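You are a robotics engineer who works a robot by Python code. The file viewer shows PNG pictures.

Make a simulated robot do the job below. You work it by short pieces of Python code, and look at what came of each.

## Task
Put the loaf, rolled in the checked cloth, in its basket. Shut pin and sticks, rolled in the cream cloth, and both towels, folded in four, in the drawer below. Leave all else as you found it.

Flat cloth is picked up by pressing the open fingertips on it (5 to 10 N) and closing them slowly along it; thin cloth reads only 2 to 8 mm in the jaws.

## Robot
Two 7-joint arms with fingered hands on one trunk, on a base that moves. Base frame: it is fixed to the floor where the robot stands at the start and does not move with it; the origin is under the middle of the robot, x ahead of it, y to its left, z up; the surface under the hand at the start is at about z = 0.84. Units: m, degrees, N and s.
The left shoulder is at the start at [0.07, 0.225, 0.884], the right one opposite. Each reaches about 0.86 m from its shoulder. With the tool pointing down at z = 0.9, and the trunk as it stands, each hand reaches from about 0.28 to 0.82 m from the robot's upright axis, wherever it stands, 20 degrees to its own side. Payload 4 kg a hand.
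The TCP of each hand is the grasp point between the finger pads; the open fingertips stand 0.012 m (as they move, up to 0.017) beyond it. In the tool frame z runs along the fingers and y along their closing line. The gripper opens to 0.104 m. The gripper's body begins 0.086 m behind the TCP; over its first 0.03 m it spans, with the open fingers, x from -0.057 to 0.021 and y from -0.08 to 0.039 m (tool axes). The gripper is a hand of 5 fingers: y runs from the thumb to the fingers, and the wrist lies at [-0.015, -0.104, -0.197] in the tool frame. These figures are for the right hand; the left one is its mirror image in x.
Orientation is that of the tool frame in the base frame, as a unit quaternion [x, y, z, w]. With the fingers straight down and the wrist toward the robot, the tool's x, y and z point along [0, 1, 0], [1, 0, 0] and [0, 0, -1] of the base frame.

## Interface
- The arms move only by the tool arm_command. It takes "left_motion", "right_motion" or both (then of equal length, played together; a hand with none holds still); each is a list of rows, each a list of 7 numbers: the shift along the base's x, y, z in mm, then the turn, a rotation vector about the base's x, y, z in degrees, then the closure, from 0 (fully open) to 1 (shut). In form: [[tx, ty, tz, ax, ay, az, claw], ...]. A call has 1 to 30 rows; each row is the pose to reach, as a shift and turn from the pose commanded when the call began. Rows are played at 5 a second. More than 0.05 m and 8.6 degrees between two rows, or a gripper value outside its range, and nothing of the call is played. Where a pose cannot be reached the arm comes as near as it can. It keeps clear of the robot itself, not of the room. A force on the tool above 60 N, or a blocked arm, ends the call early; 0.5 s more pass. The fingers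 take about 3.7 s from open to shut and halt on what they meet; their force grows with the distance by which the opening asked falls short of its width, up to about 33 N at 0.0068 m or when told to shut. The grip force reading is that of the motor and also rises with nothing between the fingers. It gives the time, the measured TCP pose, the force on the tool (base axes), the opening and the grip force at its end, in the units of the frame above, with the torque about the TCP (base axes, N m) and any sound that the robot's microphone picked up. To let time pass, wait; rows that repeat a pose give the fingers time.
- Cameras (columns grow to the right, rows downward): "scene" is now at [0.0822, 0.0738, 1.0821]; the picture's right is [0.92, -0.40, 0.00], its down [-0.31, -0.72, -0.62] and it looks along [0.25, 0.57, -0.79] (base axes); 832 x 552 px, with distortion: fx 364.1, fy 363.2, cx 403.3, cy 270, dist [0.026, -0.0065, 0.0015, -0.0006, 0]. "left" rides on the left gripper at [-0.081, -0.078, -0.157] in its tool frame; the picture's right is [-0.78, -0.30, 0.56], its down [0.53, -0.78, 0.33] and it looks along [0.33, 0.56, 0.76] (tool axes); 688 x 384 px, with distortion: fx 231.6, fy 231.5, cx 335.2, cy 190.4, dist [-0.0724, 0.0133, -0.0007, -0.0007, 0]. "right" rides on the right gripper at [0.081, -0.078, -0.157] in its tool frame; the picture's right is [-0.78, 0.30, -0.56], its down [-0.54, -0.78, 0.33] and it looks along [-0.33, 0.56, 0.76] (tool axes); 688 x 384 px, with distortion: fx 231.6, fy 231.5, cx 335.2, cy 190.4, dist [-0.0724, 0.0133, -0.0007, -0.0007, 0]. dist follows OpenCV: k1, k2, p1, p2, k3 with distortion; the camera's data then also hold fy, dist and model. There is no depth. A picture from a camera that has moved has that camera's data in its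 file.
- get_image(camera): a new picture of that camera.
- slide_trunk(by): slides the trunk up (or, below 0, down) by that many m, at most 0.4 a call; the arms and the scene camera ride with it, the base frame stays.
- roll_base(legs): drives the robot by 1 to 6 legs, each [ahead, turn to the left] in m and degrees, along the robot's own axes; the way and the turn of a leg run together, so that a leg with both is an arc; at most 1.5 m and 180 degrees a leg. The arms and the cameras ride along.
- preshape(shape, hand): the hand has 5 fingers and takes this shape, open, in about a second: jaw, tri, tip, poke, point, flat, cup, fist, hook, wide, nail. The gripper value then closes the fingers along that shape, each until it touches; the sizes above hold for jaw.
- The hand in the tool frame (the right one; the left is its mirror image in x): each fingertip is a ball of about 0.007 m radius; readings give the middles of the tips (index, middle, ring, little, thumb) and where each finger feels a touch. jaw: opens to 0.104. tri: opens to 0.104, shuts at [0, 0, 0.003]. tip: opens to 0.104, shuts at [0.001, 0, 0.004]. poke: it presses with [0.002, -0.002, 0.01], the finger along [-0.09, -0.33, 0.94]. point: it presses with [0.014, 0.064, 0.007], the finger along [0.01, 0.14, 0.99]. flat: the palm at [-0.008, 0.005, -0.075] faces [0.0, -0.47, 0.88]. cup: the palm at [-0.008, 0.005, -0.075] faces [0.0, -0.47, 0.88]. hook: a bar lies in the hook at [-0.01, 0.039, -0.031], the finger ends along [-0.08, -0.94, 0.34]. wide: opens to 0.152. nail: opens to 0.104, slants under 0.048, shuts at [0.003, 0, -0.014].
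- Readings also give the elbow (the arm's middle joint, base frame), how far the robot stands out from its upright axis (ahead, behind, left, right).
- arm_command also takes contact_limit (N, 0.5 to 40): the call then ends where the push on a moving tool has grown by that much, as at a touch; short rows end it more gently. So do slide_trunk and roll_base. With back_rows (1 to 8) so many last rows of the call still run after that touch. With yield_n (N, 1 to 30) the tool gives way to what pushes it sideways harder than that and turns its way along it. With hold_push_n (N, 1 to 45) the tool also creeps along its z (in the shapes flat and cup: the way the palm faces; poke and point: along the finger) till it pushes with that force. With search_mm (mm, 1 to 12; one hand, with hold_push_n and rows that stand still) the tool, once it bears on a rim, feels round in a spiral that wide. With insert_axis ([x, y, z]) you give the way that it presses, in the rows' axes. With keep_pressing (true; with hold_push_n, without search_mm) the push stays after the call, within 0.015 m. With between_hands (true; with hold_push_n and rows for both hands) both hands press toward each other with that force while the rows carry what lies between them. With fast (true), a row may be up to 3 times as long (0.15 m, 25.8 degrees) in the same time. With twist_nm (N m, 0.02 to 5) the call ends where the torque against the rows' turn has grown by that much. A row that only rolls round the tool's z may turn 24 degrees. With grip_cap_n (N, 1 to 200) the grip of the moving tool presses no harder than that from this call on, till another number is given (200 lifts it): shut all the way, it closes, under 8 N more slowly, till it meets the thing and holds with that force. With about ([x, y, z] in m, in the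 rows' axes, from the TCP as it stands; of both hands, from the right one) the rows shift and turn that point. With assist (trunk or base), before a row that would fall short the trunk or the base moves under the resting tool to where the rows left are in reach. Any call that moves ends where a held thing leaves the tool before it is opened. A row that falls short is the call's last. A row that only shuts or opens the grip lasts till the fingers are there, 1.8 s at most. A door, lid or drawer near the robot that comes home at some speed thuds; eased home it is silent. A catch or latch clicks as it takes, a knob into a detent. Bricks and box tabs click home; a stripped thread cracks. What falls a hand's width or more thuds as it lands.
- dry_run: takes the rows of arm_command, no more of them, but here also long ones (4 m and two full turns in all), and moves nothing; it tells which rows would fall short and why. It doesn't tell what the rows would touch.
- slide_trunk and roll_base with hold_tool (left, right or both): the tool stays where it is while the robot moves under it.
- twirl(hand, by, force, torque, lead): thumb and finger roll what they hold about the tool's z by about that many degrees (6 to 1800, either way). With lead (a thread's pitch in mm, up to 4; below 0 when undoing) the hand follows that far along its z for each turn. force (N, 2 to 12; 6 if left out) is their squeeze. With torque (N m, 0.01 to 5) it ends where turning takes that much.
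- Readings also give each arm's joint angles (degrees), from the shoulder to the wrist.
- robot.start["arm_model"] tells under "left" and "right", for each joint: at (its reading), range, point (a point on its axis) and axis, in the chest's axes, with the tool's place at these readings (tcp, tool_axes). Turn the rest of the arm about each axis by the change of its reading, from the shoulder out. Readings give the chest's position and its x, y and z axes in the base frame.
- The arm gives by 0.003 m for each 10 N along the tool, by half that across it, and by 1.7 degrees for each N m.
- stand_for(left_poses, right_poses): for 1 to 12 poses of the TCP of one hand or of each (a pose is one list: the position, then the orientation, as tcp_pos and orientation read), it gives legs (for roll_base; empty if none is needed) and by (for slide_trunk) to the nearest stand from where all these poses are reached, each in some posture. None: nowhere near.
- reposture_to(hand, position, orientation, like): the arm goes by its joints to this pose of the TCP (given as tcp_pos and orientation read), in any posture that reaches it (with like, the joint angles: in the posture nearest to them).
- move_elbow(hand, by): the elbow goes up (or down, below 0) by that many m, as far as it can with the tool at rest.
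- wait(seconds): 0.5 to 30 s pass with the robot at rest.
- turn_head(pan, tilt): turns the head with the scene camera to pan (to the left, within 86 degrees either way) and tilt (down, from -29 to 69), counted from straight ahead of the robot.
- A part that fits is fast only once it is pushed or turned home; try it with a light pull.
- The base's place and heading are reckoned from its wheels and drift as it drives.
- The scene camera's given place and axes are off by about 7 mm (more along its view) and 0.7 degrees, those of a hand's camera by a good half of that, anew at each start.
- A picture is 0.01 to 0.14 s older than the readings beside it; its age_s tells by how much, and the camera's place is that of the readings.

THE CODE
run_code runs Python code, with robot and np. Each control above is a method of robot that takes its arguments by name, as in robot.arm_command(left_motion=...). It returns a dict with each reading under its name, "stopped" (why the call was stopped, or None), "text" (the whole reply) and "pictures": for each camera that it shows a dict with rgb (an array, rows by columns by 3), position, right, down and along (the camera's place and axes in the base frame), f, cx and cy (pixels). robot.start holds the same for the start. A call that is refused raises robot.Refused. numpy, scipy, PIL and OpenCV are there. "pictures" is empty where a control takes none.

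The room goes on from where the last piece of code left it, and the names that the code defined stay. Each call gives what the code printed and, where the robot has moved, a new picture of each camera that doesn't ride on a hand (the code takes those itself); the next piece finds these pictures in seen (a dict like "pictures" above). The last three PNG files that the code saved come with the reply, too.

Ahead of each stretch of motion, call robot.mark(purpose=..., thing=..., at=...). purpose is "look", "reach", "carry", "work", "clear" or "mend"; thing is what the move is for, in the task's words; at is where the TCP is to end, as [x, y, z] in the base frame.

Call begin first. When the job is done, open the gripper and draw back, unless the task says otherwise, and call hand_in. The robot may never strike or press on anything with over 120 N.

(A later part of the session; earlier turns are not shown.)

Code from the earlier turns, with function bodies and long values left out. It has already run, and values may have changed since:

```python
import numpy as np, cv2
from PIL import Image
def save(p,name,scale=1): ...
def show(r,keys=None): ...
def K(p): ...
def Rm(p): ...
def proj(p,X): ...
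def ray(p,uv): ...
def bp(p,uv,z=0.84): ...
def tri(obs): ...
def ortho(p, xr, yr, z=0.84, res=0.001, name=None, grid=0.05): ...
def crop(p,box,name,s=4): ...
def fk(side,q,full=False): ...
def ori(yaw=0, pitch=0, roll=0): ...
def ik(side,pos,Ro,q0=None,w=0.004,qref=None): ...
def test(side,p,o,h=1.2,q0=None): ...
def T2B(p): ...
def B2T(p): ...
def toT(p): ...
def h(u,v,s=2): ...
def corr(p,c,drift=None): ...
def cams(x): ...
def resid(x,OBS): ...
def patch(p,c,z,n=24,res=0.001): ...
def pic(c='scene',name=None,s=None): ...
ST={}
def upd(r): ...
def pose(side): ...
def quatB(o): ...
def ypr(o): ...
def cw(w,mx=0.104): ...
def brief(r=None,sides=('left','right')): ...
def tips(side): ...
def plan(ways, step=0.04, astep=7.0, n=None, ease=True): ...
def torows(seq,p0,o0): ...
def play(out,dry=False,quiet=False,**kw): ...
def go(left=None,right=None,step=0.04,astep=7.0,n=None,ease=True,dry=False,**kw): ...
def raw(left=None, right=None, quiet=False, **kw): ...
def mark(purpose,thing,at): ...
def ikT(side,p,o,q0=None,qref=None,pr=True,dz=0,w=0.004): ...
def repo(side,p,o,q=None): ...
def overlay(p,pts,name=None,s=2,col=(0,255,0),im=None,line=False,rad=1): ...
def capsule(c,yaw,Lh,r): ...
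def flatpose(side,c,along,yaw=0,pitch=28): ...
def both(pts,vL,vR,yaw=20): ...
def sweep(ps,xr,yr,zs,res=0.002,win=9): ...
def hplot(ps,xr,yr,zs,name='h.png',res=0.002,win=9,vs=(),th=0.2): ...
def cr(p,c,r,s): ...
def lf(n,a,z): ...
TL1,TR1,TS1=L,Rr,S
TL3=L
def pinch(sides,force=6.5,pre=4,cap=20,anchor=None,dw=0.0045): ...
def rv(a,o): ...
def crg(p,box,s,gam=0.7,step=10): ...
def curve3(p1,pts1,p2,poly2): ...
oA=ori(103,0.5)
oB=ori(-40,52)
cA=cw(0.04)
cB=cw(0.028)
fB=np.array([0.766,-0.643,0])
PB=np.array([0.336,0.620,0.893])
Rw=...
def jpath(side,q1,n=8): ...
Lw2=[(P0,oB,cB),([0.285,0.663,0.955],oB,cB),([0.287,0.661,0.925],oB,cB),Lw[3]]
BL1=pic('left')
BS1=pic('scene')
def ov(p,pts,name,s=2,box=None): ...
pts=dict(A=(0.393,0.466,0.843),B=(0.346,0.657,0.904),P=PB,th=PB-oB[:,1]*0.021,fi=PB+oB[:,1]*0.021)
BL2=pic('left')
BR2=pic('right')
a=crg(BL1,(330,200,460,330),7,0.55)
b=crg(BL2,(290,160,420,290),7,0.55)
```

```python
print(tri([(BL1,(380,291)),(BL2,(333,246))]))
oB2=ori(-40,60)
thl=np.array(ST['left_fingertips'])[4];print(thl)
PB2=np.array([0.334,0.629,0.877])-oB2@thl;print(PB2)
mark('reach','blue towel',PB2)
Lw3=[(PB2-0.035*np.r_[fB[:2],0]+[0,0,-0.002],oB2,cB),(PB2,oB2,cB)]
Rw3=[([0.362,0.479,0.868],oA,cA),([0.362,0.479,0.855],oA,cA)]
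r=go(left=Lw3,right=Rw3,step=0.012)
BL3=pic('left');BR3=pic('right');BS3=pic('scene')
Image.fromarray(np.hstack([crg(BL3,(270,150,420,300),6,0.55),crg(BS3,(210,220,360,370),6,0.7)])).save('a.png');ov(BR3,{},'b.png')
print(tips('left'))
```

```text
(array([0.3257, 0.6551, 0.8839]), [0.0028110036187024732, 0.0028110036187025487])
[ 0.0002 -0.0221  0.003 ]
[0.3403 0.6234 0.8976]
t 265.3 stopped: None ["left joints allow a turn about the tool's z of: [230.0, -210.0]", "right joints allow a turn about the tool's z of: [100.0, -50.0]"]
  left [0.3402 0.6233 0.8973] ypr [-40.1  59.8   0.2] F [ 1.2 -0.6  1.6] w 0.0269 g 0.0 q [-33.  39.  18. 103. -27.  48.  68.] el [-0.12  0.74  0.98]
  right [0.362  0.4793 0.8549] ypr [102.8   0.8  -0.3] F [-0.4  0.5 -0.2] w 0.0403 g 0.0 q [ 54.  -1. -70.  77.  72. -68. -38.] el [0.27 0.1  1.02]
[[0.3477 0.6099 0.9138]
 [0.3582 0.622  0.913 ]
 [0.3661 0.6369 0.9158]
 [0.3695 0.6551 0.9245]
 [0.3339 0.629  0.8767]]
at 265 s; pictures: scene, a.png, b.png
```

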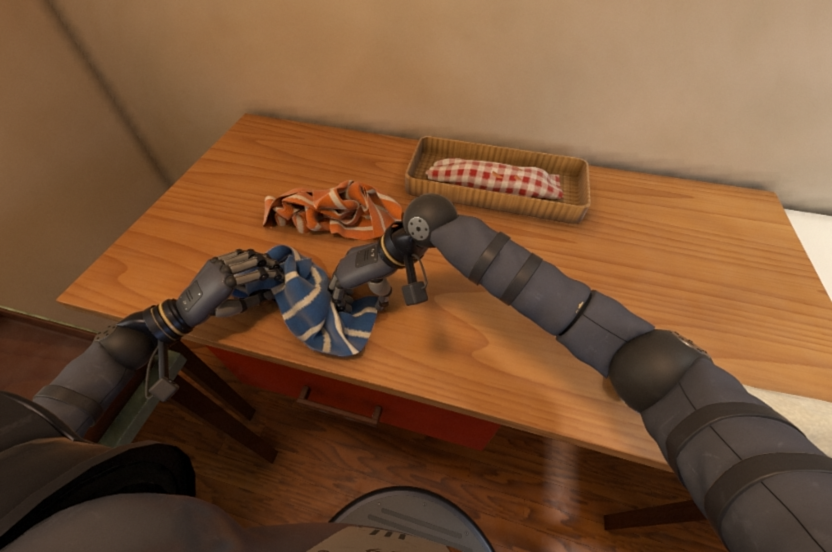

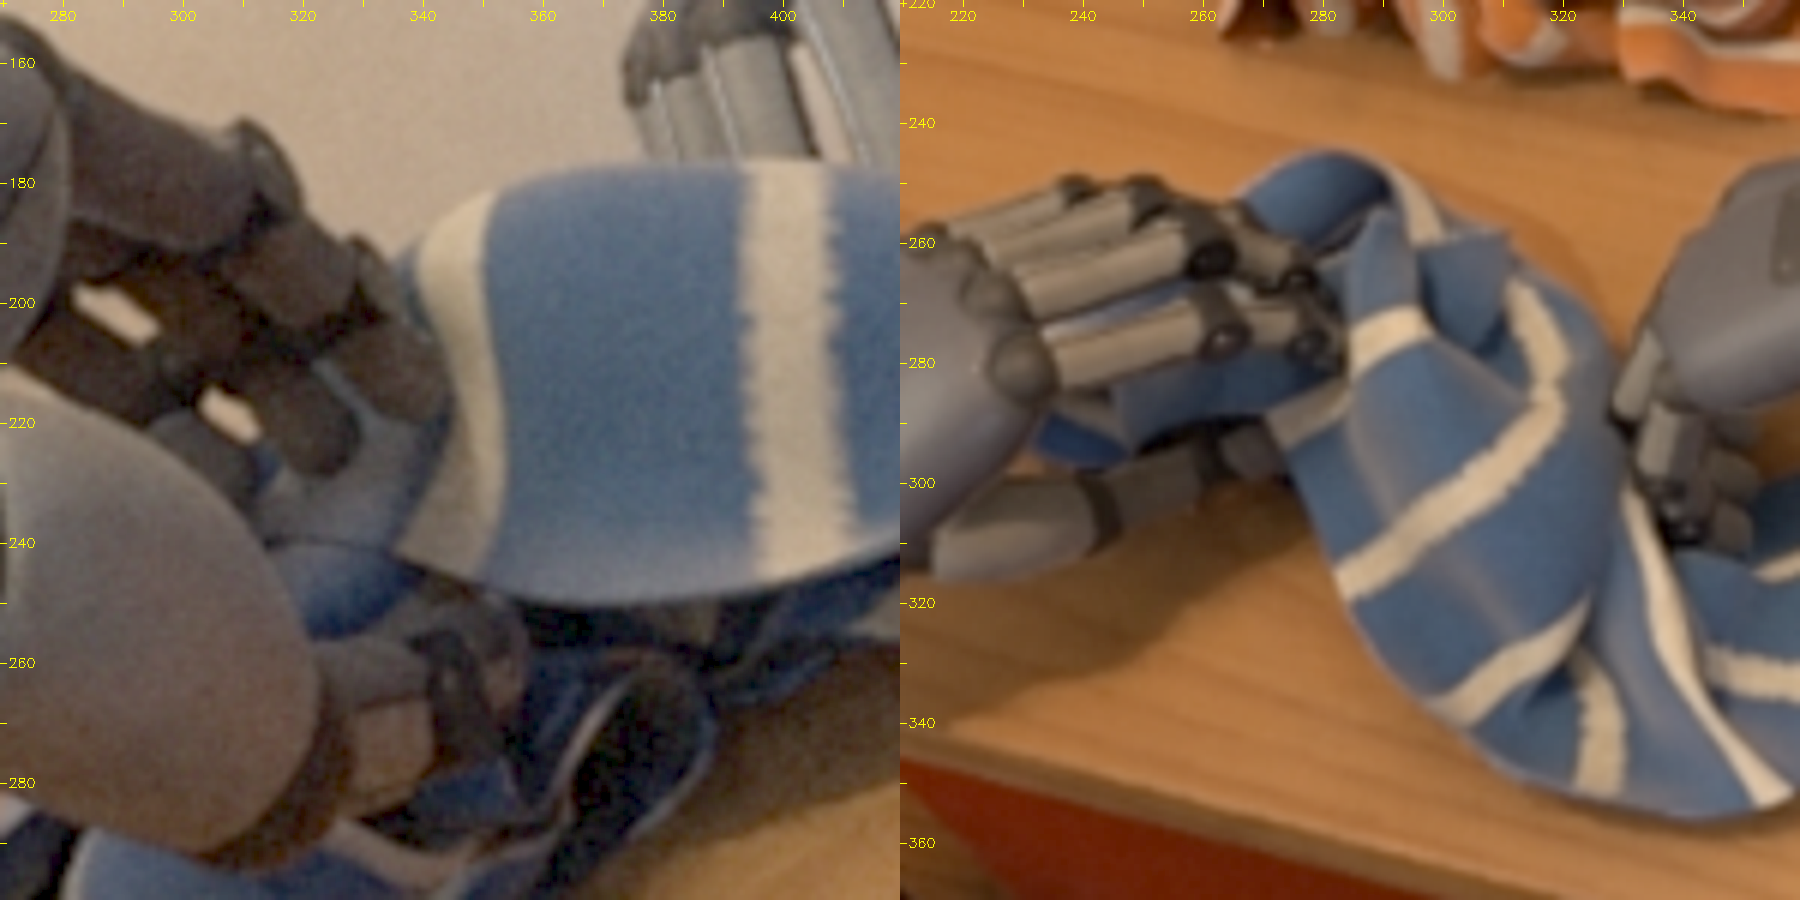

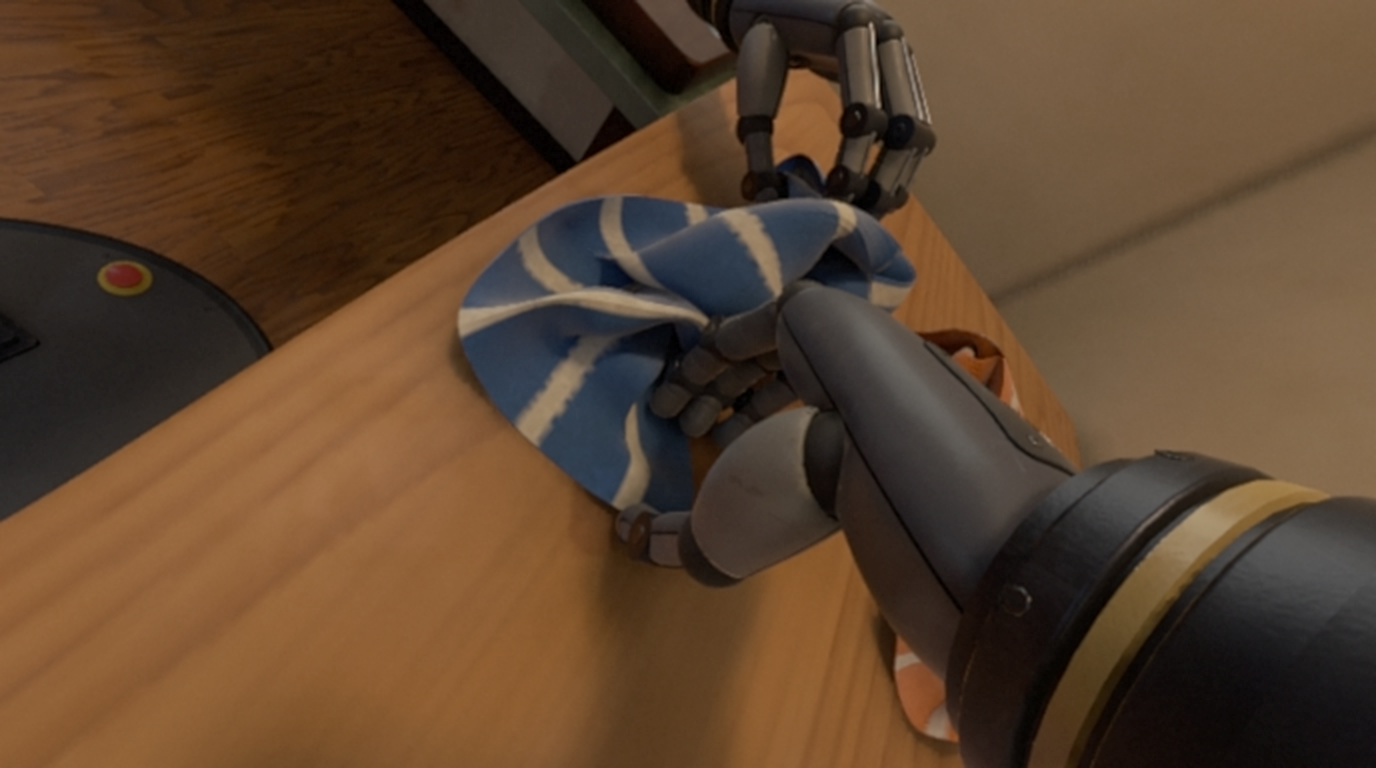

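```python
mark('reach','blue towel',PB2)
f=np.r_[fB[:2],0]
r=raw(left=[list(f*0.002)+[cw(0.022)],list(f*0.003)+[cw(0.014)],list(f*0.004)+[1.0],list(f*0.004)+[1.0]],grip_cap_n=20)
mark('reach','blue towel',[0.359,0.494,0.851])
r=pinch(['right'],anchor={'right':-1})
BL3=pic('left');BR3=pic('right');BS3=pic('scene')
Image.fromarray(np.hstack([crg(BL3,(270,150,420,300),6,0.55),crg(BR3,(250,150,400,300),6,0.55)])).save('a.png')
print(ST['left_gripper_width'],ST['left_grip_force'],[ (k,ST[k]) for k in ST if 'touch' in k])
```

```text
t 266.7 stopped: None ["left joints allow a turn about the tool's z of: [230.0, -210.0]"]
  left [0.3434 0.621  0.897 ] ypr [-40.1  59.8   0.3] F [2.1 1.  0.9] w 0.0127 g 19.8 q [-33.  39.  18. 103. -27.  48.  68.] el [-0.12  0.74  0.98]
t 272.2 stopped: None ['left_mean force: [3.3, 1.1, 1.41]', 'right_mean force: [-0.32, -2.15, 9.29]', 'right_touch: [-, -, -, -, [0.0032, -0.0145, 0.0128]]', "right joints allow a turn about the tool's z of: [90.0, -40.0]"]
  right [0.3586 0.4942 0.8532] ypr [102.7   0.8  -0.4] F [-1.3  0.1  8.3] w 0.0 g 14.6 q [ 54.  -3. -70.  75.  71. -67. -38.] el [0.27 0.11 1.02]
0.0038 20.3 [('left_touch', [[-0.0028, 0.0301, -0.0103], None, None, None, None]), ('right_touch', [None, None, None, None, [0.0032, -0.0145, 0.0128]])]
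at 273 s; pictures: scene, a.png
```

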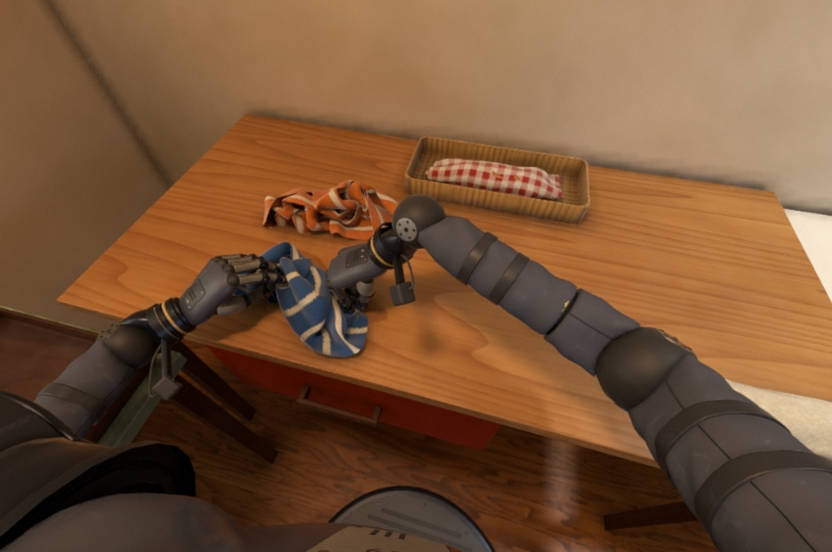

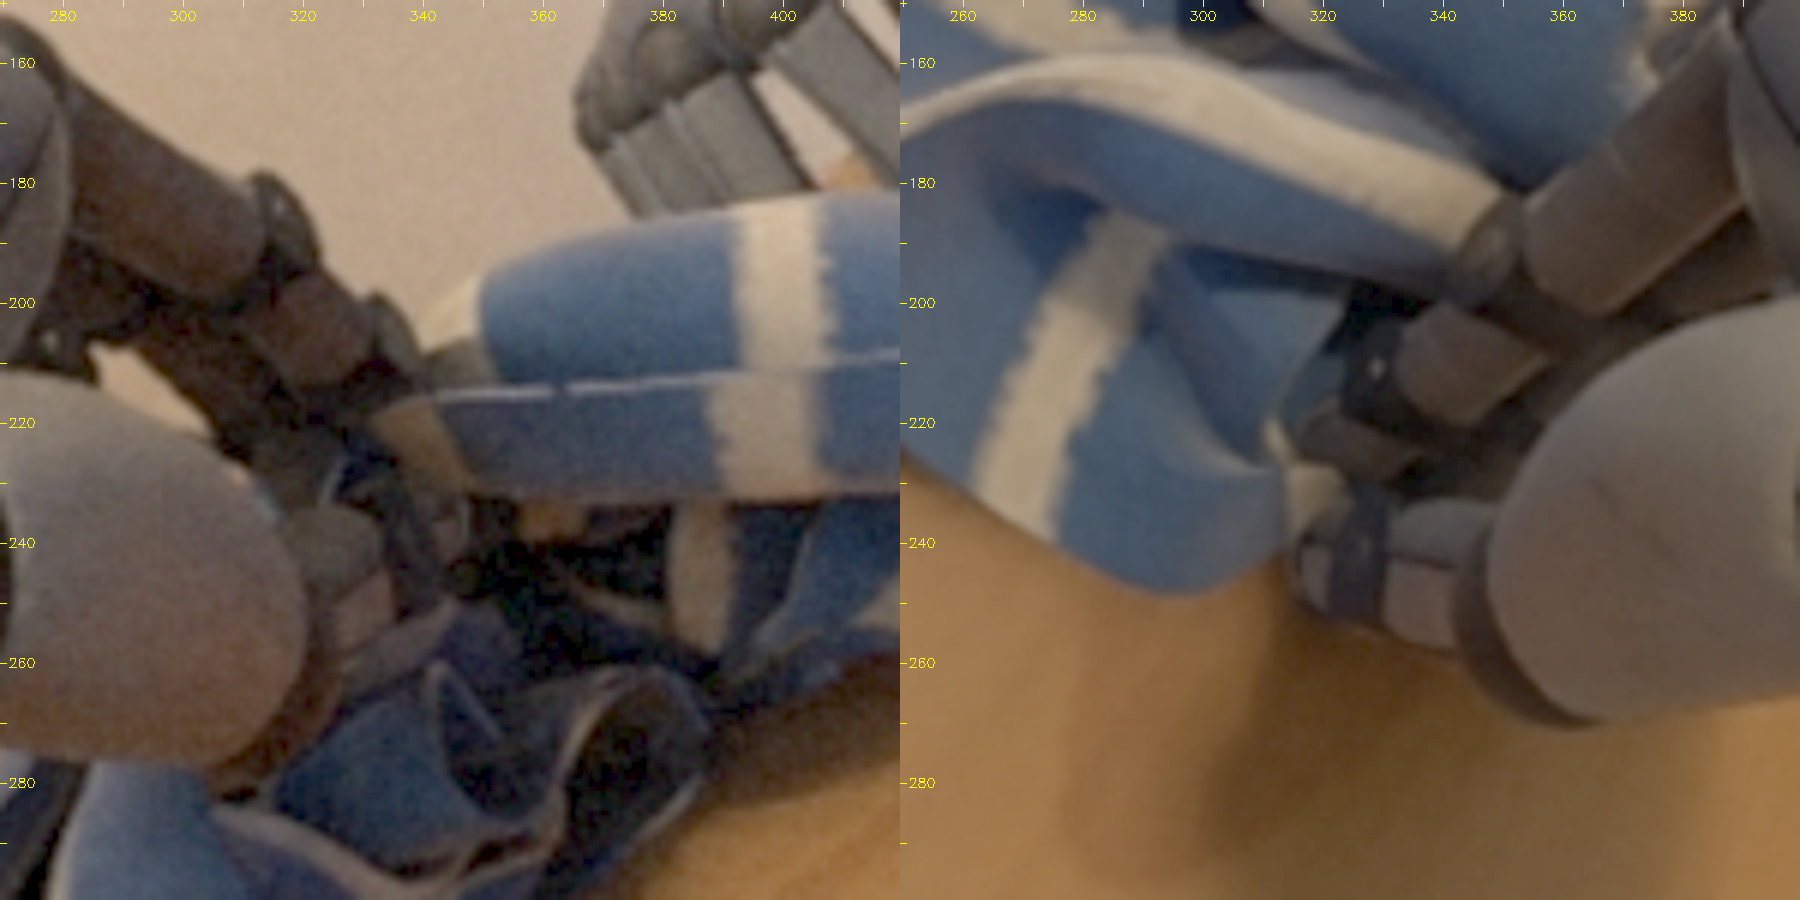

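```python
Lw=[([0.345,0.62,0.96],ori(-40,55),1),([0.39,0.585,1.10],ori(-35,40),1),([0.44,0.50,1.21],ori(-30,32),1),([0.45,0.415,1.24],ori(-25,30),1)]
Rw=[([0.355,0.48,0.91],ori(95,0),1),([0.37,0.38,1.07],ori(65,10),1),([0.43,0.25,1.20],ori(38,24),1),([0.45,0.15,1.24],ori(25,30),1)]
r=go(left=Lw,right=Rw,dry=True)
```

```text
17 rows; every row is in reach
left fingertips at the last pose, as now bent (base frame): [[0.364, 0.492, 1.242], [0.365, 0.509, 1.241], [0.364, 0.525, 1.241], [0.363, 0.542, 1.253], [0.353, 0.499, 1.239]]
right fingertips at the last pose, as now bent (base frame): [[0.41, 0.249, 1.233], [0.42, 0.234, 1.233], [0.426, 0.219, 1.234], [0.431, 0.204, 1.247], [0.405, 0.236, 1.227]]
at 273 s; pictures: scene
```

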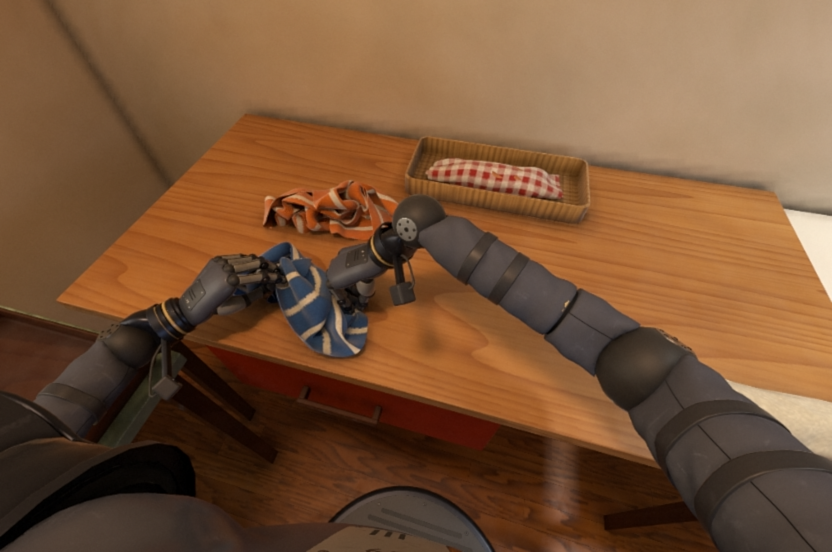

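```python
mark('work','blue towel',[0.45,0.415,1.24])
r=go(left=Lw,right=Rw,step=0.028,astep=6)
S=pic('scene','S.png');L=pic('left','L.png');Rr=pic('right','R.png')
```

```text
t 281.1 stopped: None ["left joints allow a turn about the tool's z of: [210.0, -120.0]", "right joints allow a turn about the tool's z of: [130.0, -210.0]"]
  left [0.4508 0.4153 1.2398] ypr [-24.9  30.3  -0.3] F [ 2.2 -0.1 -0.1] w 0.0034 g 20.3 q [ 74.  42. -36. 127.  54. -85.  42.] el [0.25 0.74 1.15]
  right [0.4502 0.1501 1.235 ] ypr [25.2 29.8 -0.2] F [-0.1 -0.4  1. ] w 0.0 g 19.6 q [ 69.  46. -31. 126.  58. -82.  36.] el [ 0.22 -0.16  1.14]
at 282 s; pictures: scene, S.png, L.png, R.png
```

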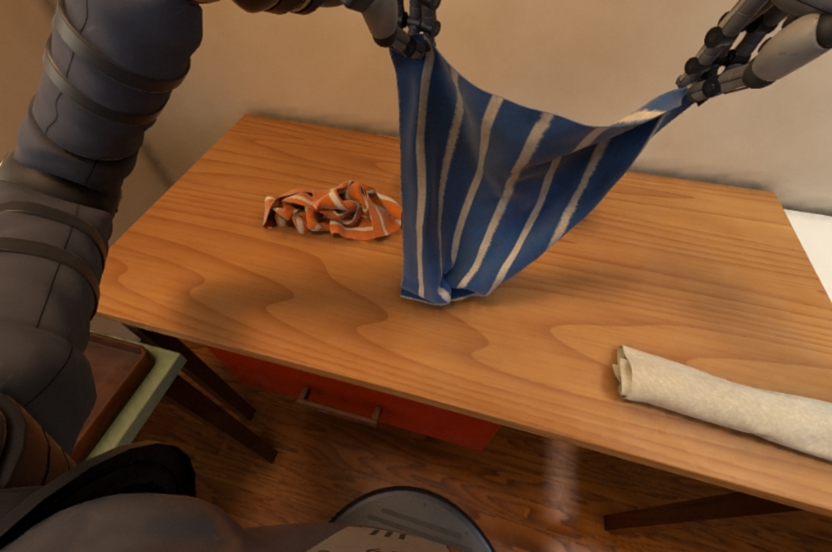

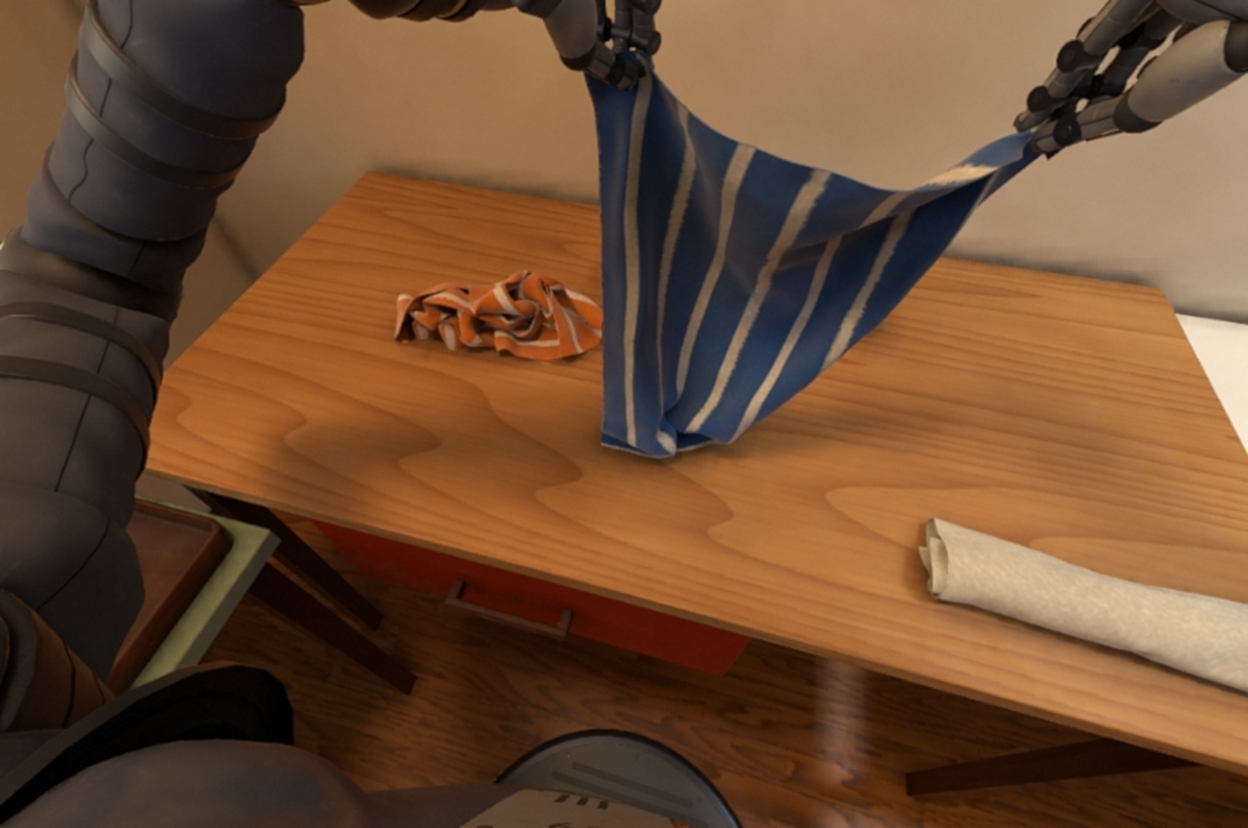

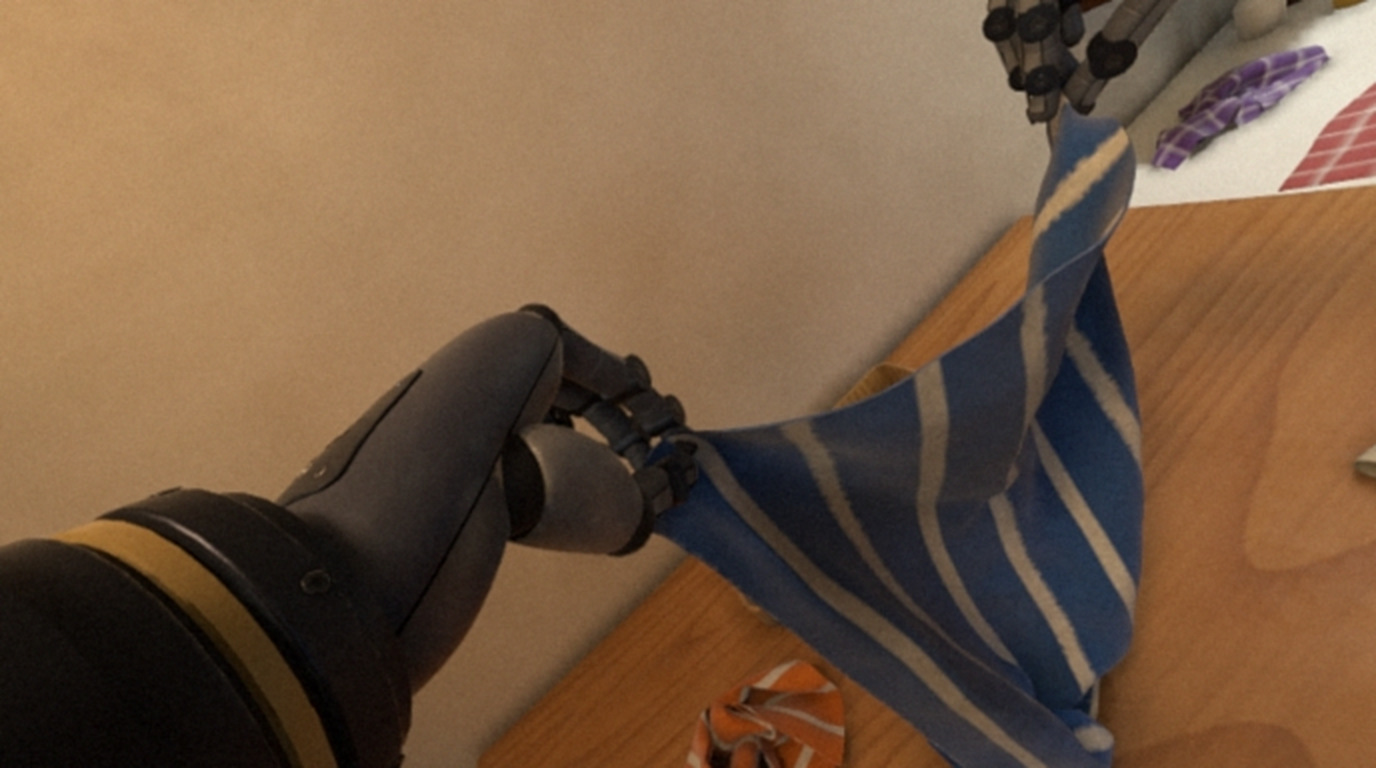

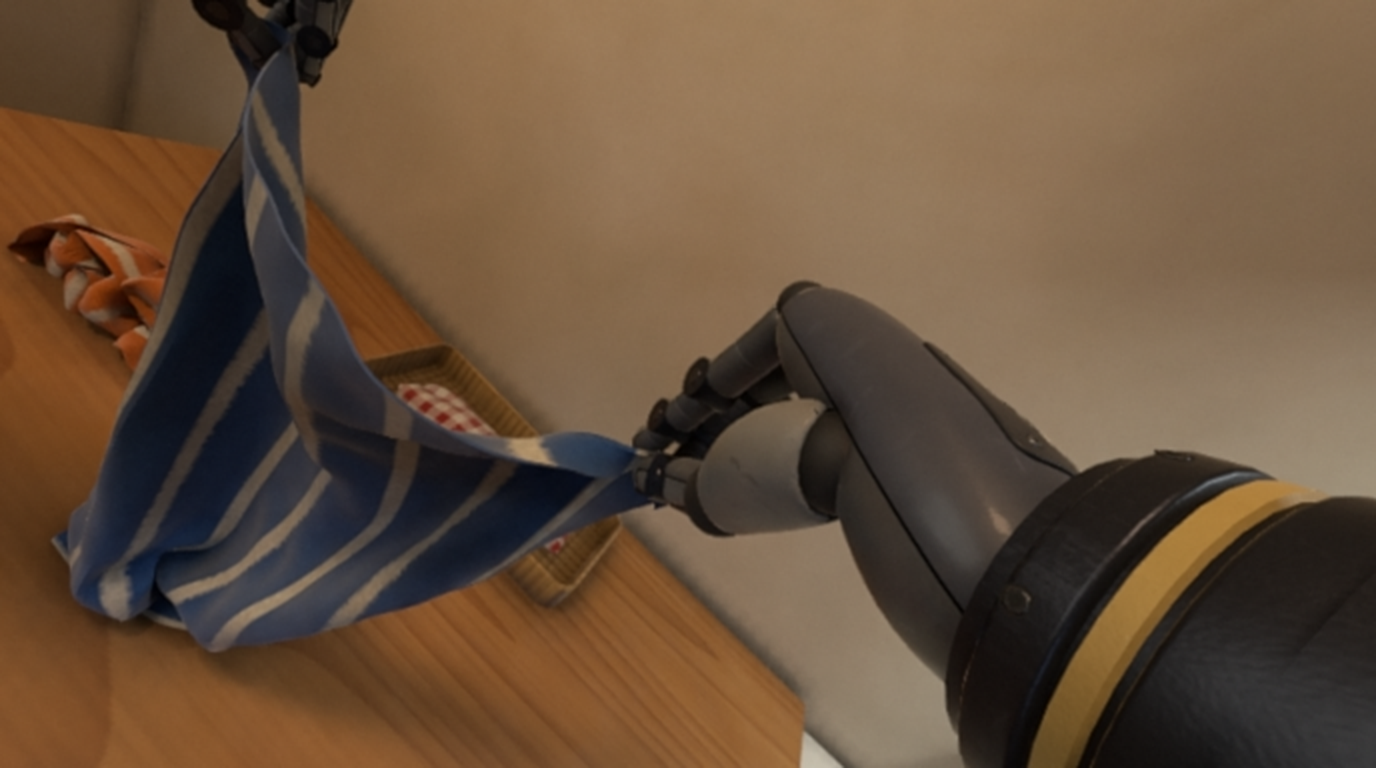

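```python
E=[]
for s,l,r_ in [((682,107),(795,422),(262,90)),((745,148),(930,370),(262,190)),((820,173),(1035,287),(315,292)),((895,193),(1095,252),(398,400)),((975,170),(1120,135),(530,442))]:
    X,e=tri([(S,h(*s,1.5)),(L,h(*l)),(Rr,h(*r_))]);print(np.round(X,3),np.round(e,4));E.append(X)
E=np.array([pose('left')[0]]+E+[pose('right')[0]]);d=np.linalg.norm(np.diff(E,axis=0),axis=1);print(d,d.sum())
print(bp(S,[h(602,445,1.5),h(668,458,1.5),h(730,443,1.5)]))
print(ST['chest position'])
```

```text
[0.42  0.371 1.238] [0.0016 0.0018 0.0033]
[0.401 0.326 1.224] [0.0005 0.0004 0.0003]
[0.394 0.278 1.219] [0.0012 0.0017 0.0012]
[0.401 0.233 1.205] [0.004  0.0034 0.001 ]
[0.41  0.19  1.225] [0.002  0.0011 0.0013]
[0.0542 0.0508 0.0491 0.047  0.0484 0.0577] 0.3071307441329215
[[0.4055 0.424  0.84  ]
 [0.4075 0.3426 0.84  ]
 [0.448  0.2733 0.84  ]]
[-0.1322, 0.2812, 1.2045]
at 282 s; pictures: none, as the robot has not moved
```

```python
Lw=[([0.49,0.413,1.36],ori(-20,45),1),([0.58,0.41,1.41],ori(-15,55),1)]
Rw=[([0.49,0.13,1.36],ori(20,45),1),([0.58,0.12,1.41],ori(15,55),1)]
r=go(left=Lw,right=Rw,dry=True)
if 'every row' in r['text']:
    mark('work','blue towel',Lw[-1][0])
    r=go(left=Lw,right=Rw,step=0.03,astep=6)
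    S=pic('scene','S.png');L=pic('left','L.png');Rr=pic('right','R.png')
```

```text
8 rows; every row is in reach
left fingertips at the last pose, as now bent (base frame): [[0.491, 0.513, 1.417], [0.489, 0.532, 1.415], [0.485, 0.548, 1.413], [0.478, 0.565, 1.422], [0.481, 0.52, 1.409]]
right fingertips at the last pose, as now bent (base frame): [[0.546, 0.246, 1.412], [0.552, 0.23, 1.41], [0.556, 0.214, 1.41], [0.554, 0.196, 1.419], [0.542, 0.237, 1.402]]
t 285.4 stopped: None ["left joints allow a turn about the tool's z of: [180.0, -80.0]", "right joints allow a turn about the tool's z of: [80.0, -180.0]"]
  left [0.5802 0.4097 1.4095] ypr [-14.9  55.    0.3] F [ 0.4 -0.7  1.2] w 0.0034 g 20.3 q [ 87.  29. -40. 101.  30. -69.  38.] el [0.3  0.67 1.2 ]
  right [0.5803 0.1192 1.4102] ypr [15.2 55.1  0.4] F [-0.8 -2.1  0.5] w 0.0 g 19.5 q [ 82.  35. -31. 100.  38. -65.  29.] el [ 0.27 -0.11  1.18]
at 287 s; pictures: scene, S.png, L.png, R.png
```

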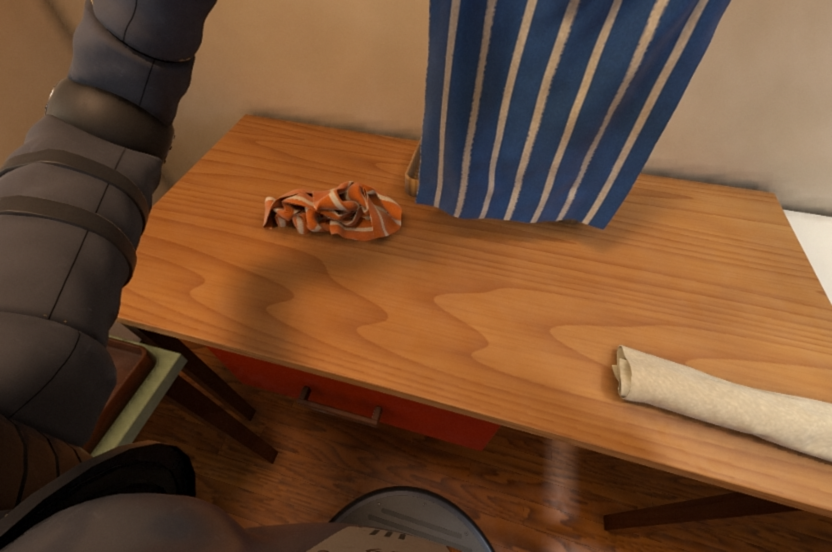

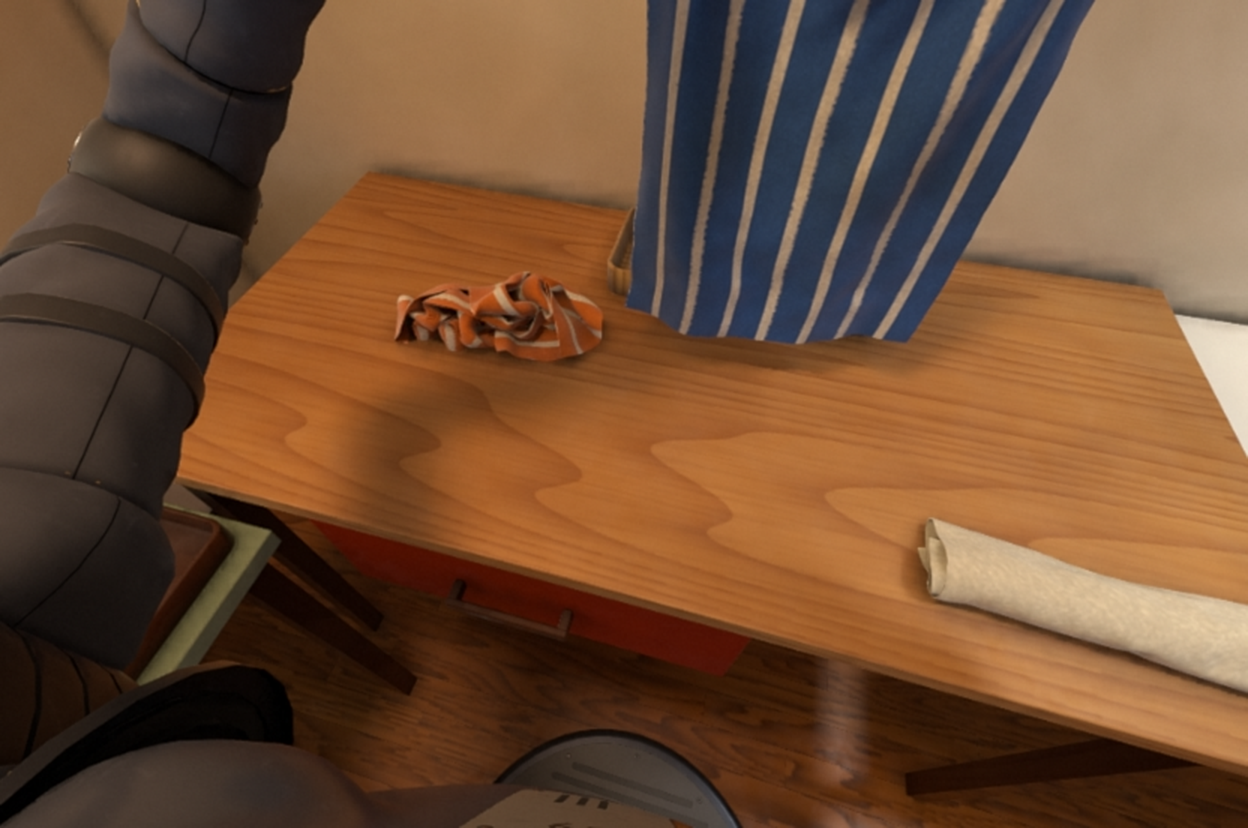

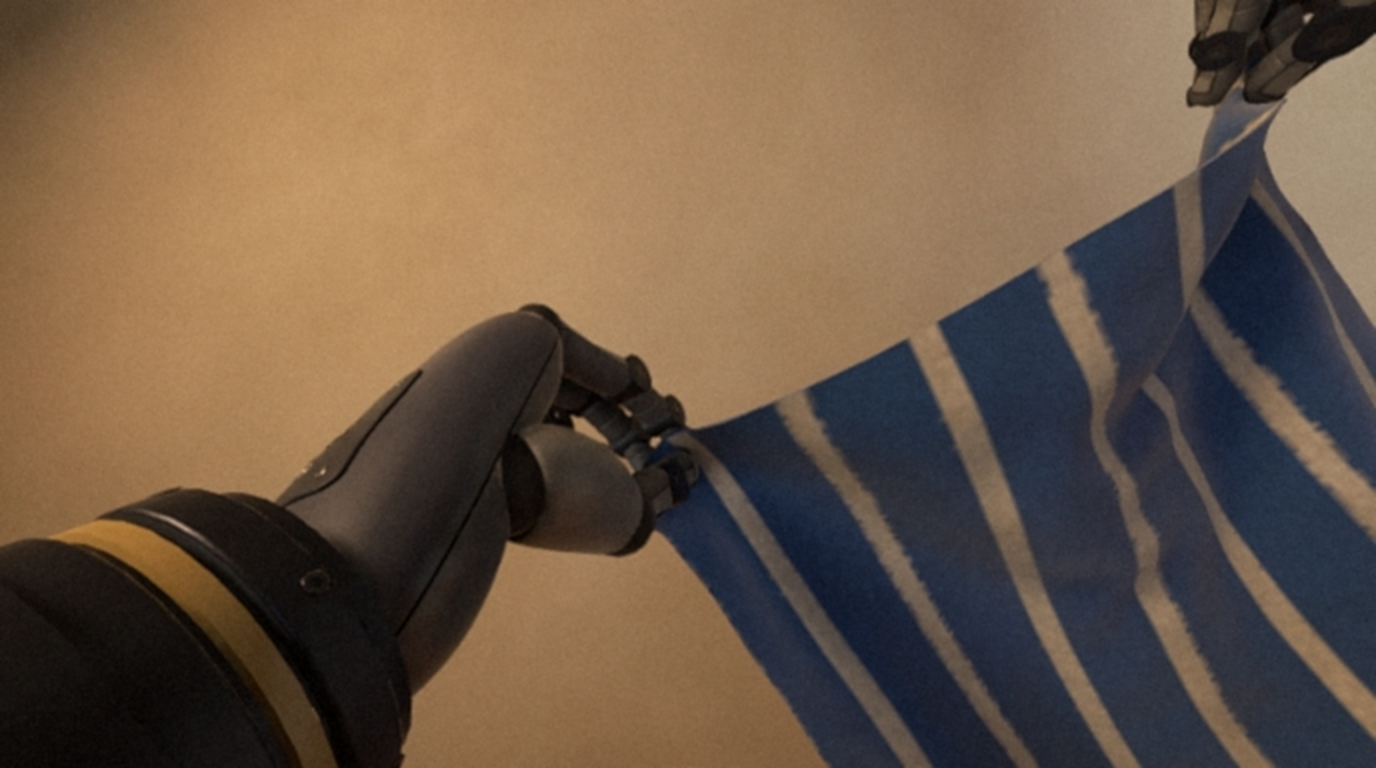

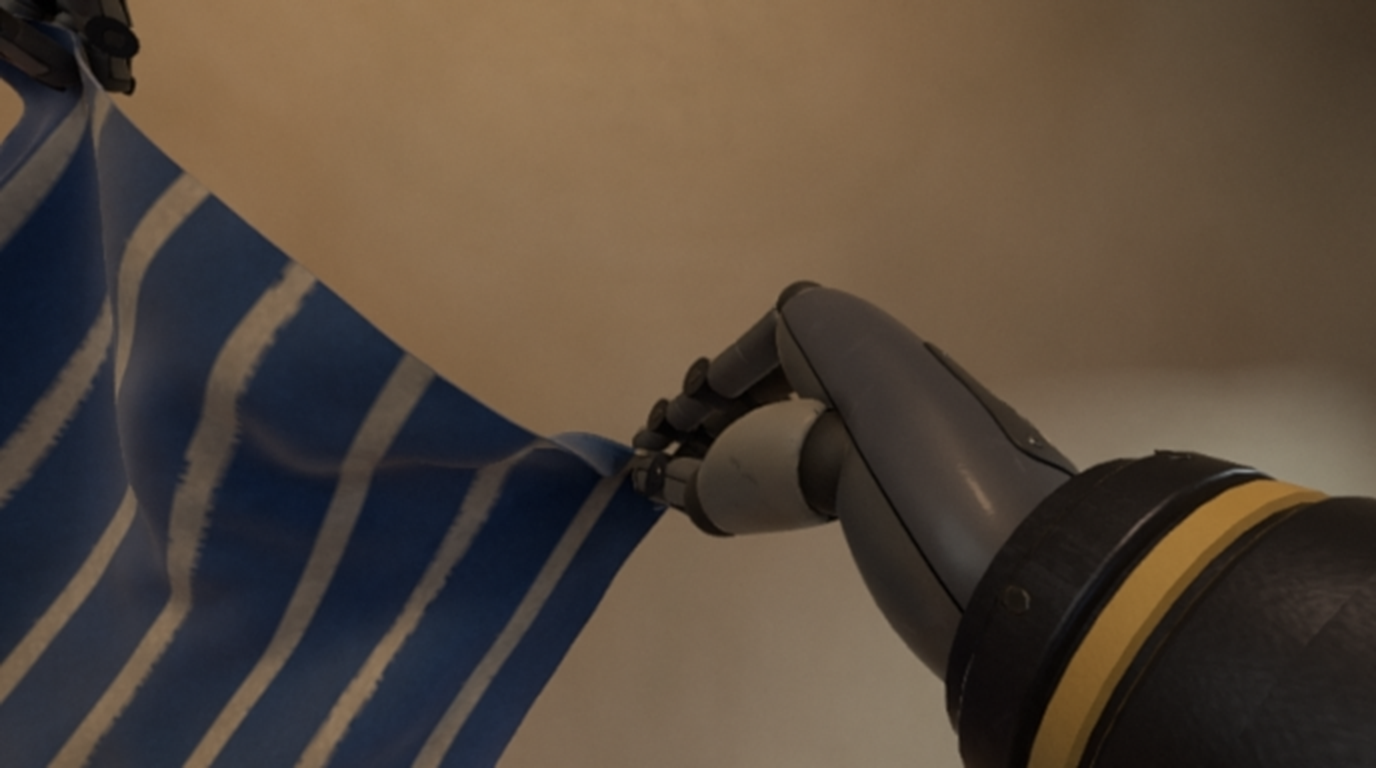

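```python
def bpu(p,uv,u):
    d=ray(p,uv);t=(u-p['position'][0])/d[:,0];return p['position']+d*t[:,None]
for u in (0.57,0.585,0.60): print(np.round(bpu(S,[h(*a,1.5) for a in [(626,306),(685,334),(762,341),(840,337),(908,342)]],u),3))
```

```text
[[0.57  0.435 0.921]
 [0.57  0.355 0.89 ]
 [0.57  0.258 0.902]
 [0.57  0.173 0.931]
 [0.57  0.101 0.941]]
[[0.585 0.438 0.907]
 [0.585 0.356 0.875]
 [0.585 0.257 0.888]
 [0.585 0.169 0.917]
 [0.585 0.095 0.927]]
[[0.6   0.442 0.893]
 [0.6   0.357 0.861]
 [0.6   0.255 0.873]
 [0.6   0.165 0.904]
 [0.6   0.088 0.914]]
at 287 s; pictures: none, as the robot has not moved
```

```python
def both(path,vl,vr):
    return [([u,vl,z],ori(-y,p),1) for u,z,y,p in path],[([u,vr,z],ori(y,p),1) for u,z,y,p in path]
path=[(0.56,1.365,16,50),(0.46,1.305,22,35),(0.36,1.225,30,15),(0.305,1.14,38,0)]
Lw,Rw=both(path,0.413,0.122)
r=go(left=Lw,right=Rw,dry=True)
if 'every row' in r['text']:
    mark('work','blue towel',Lw[-1][0])
    r=go(left=Lw,right=Rw,step=0.025,astep=6)
    S=pic('scene','S.png');L=pic('left','L.png');Rr=pic('right','R.png')
```

```text
13 rows; every row is in reach
left fingertips at the last pose, as now bent (base frame): [[0.218, 0.455, 1.136], [0.224, 0.474, 1.137], [0.227, 0.49, 1.14], [0.236, 0.504, 1.152], [0.21, 0.466, 1.14]]
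right fingertips at the last pose, as now bent (base frame): [[0.271, 0.191, 1.135], [0.283, 0.178, 1.136], [0.293, 0.166, 1.139], [0.306, 0.158, 1.152], [0.268, 0.178, 1.136]]
t 293.2 stopped: None ["left joints allow a turn about the tool's z of: [210.0, -160.0]", "right joints allow a turn about the tool's z of: [160.0, -200.0]"]
  left [0.3046 0.413  1.1404] ypr [-37.8  -0.3  -0.2] F [0.6 0.5 0.9] w 0.0036 g 20.0 q [  76.   44.  -41.  138.   83. -100.   47.] el [0.25 0.74 1.16]
  right [0.3044 0.1222 1.1409] ypr [38.1 -0.1  0.1] F [0.1 0.1 0.3] w 0.0 g 20.2 q [ 67.  55. -29. 137.  89. -98.  34.] el [ 0.18 -0.19  1.14]
at 294 s; pictures: scene, S.png, L.png, R.png
```

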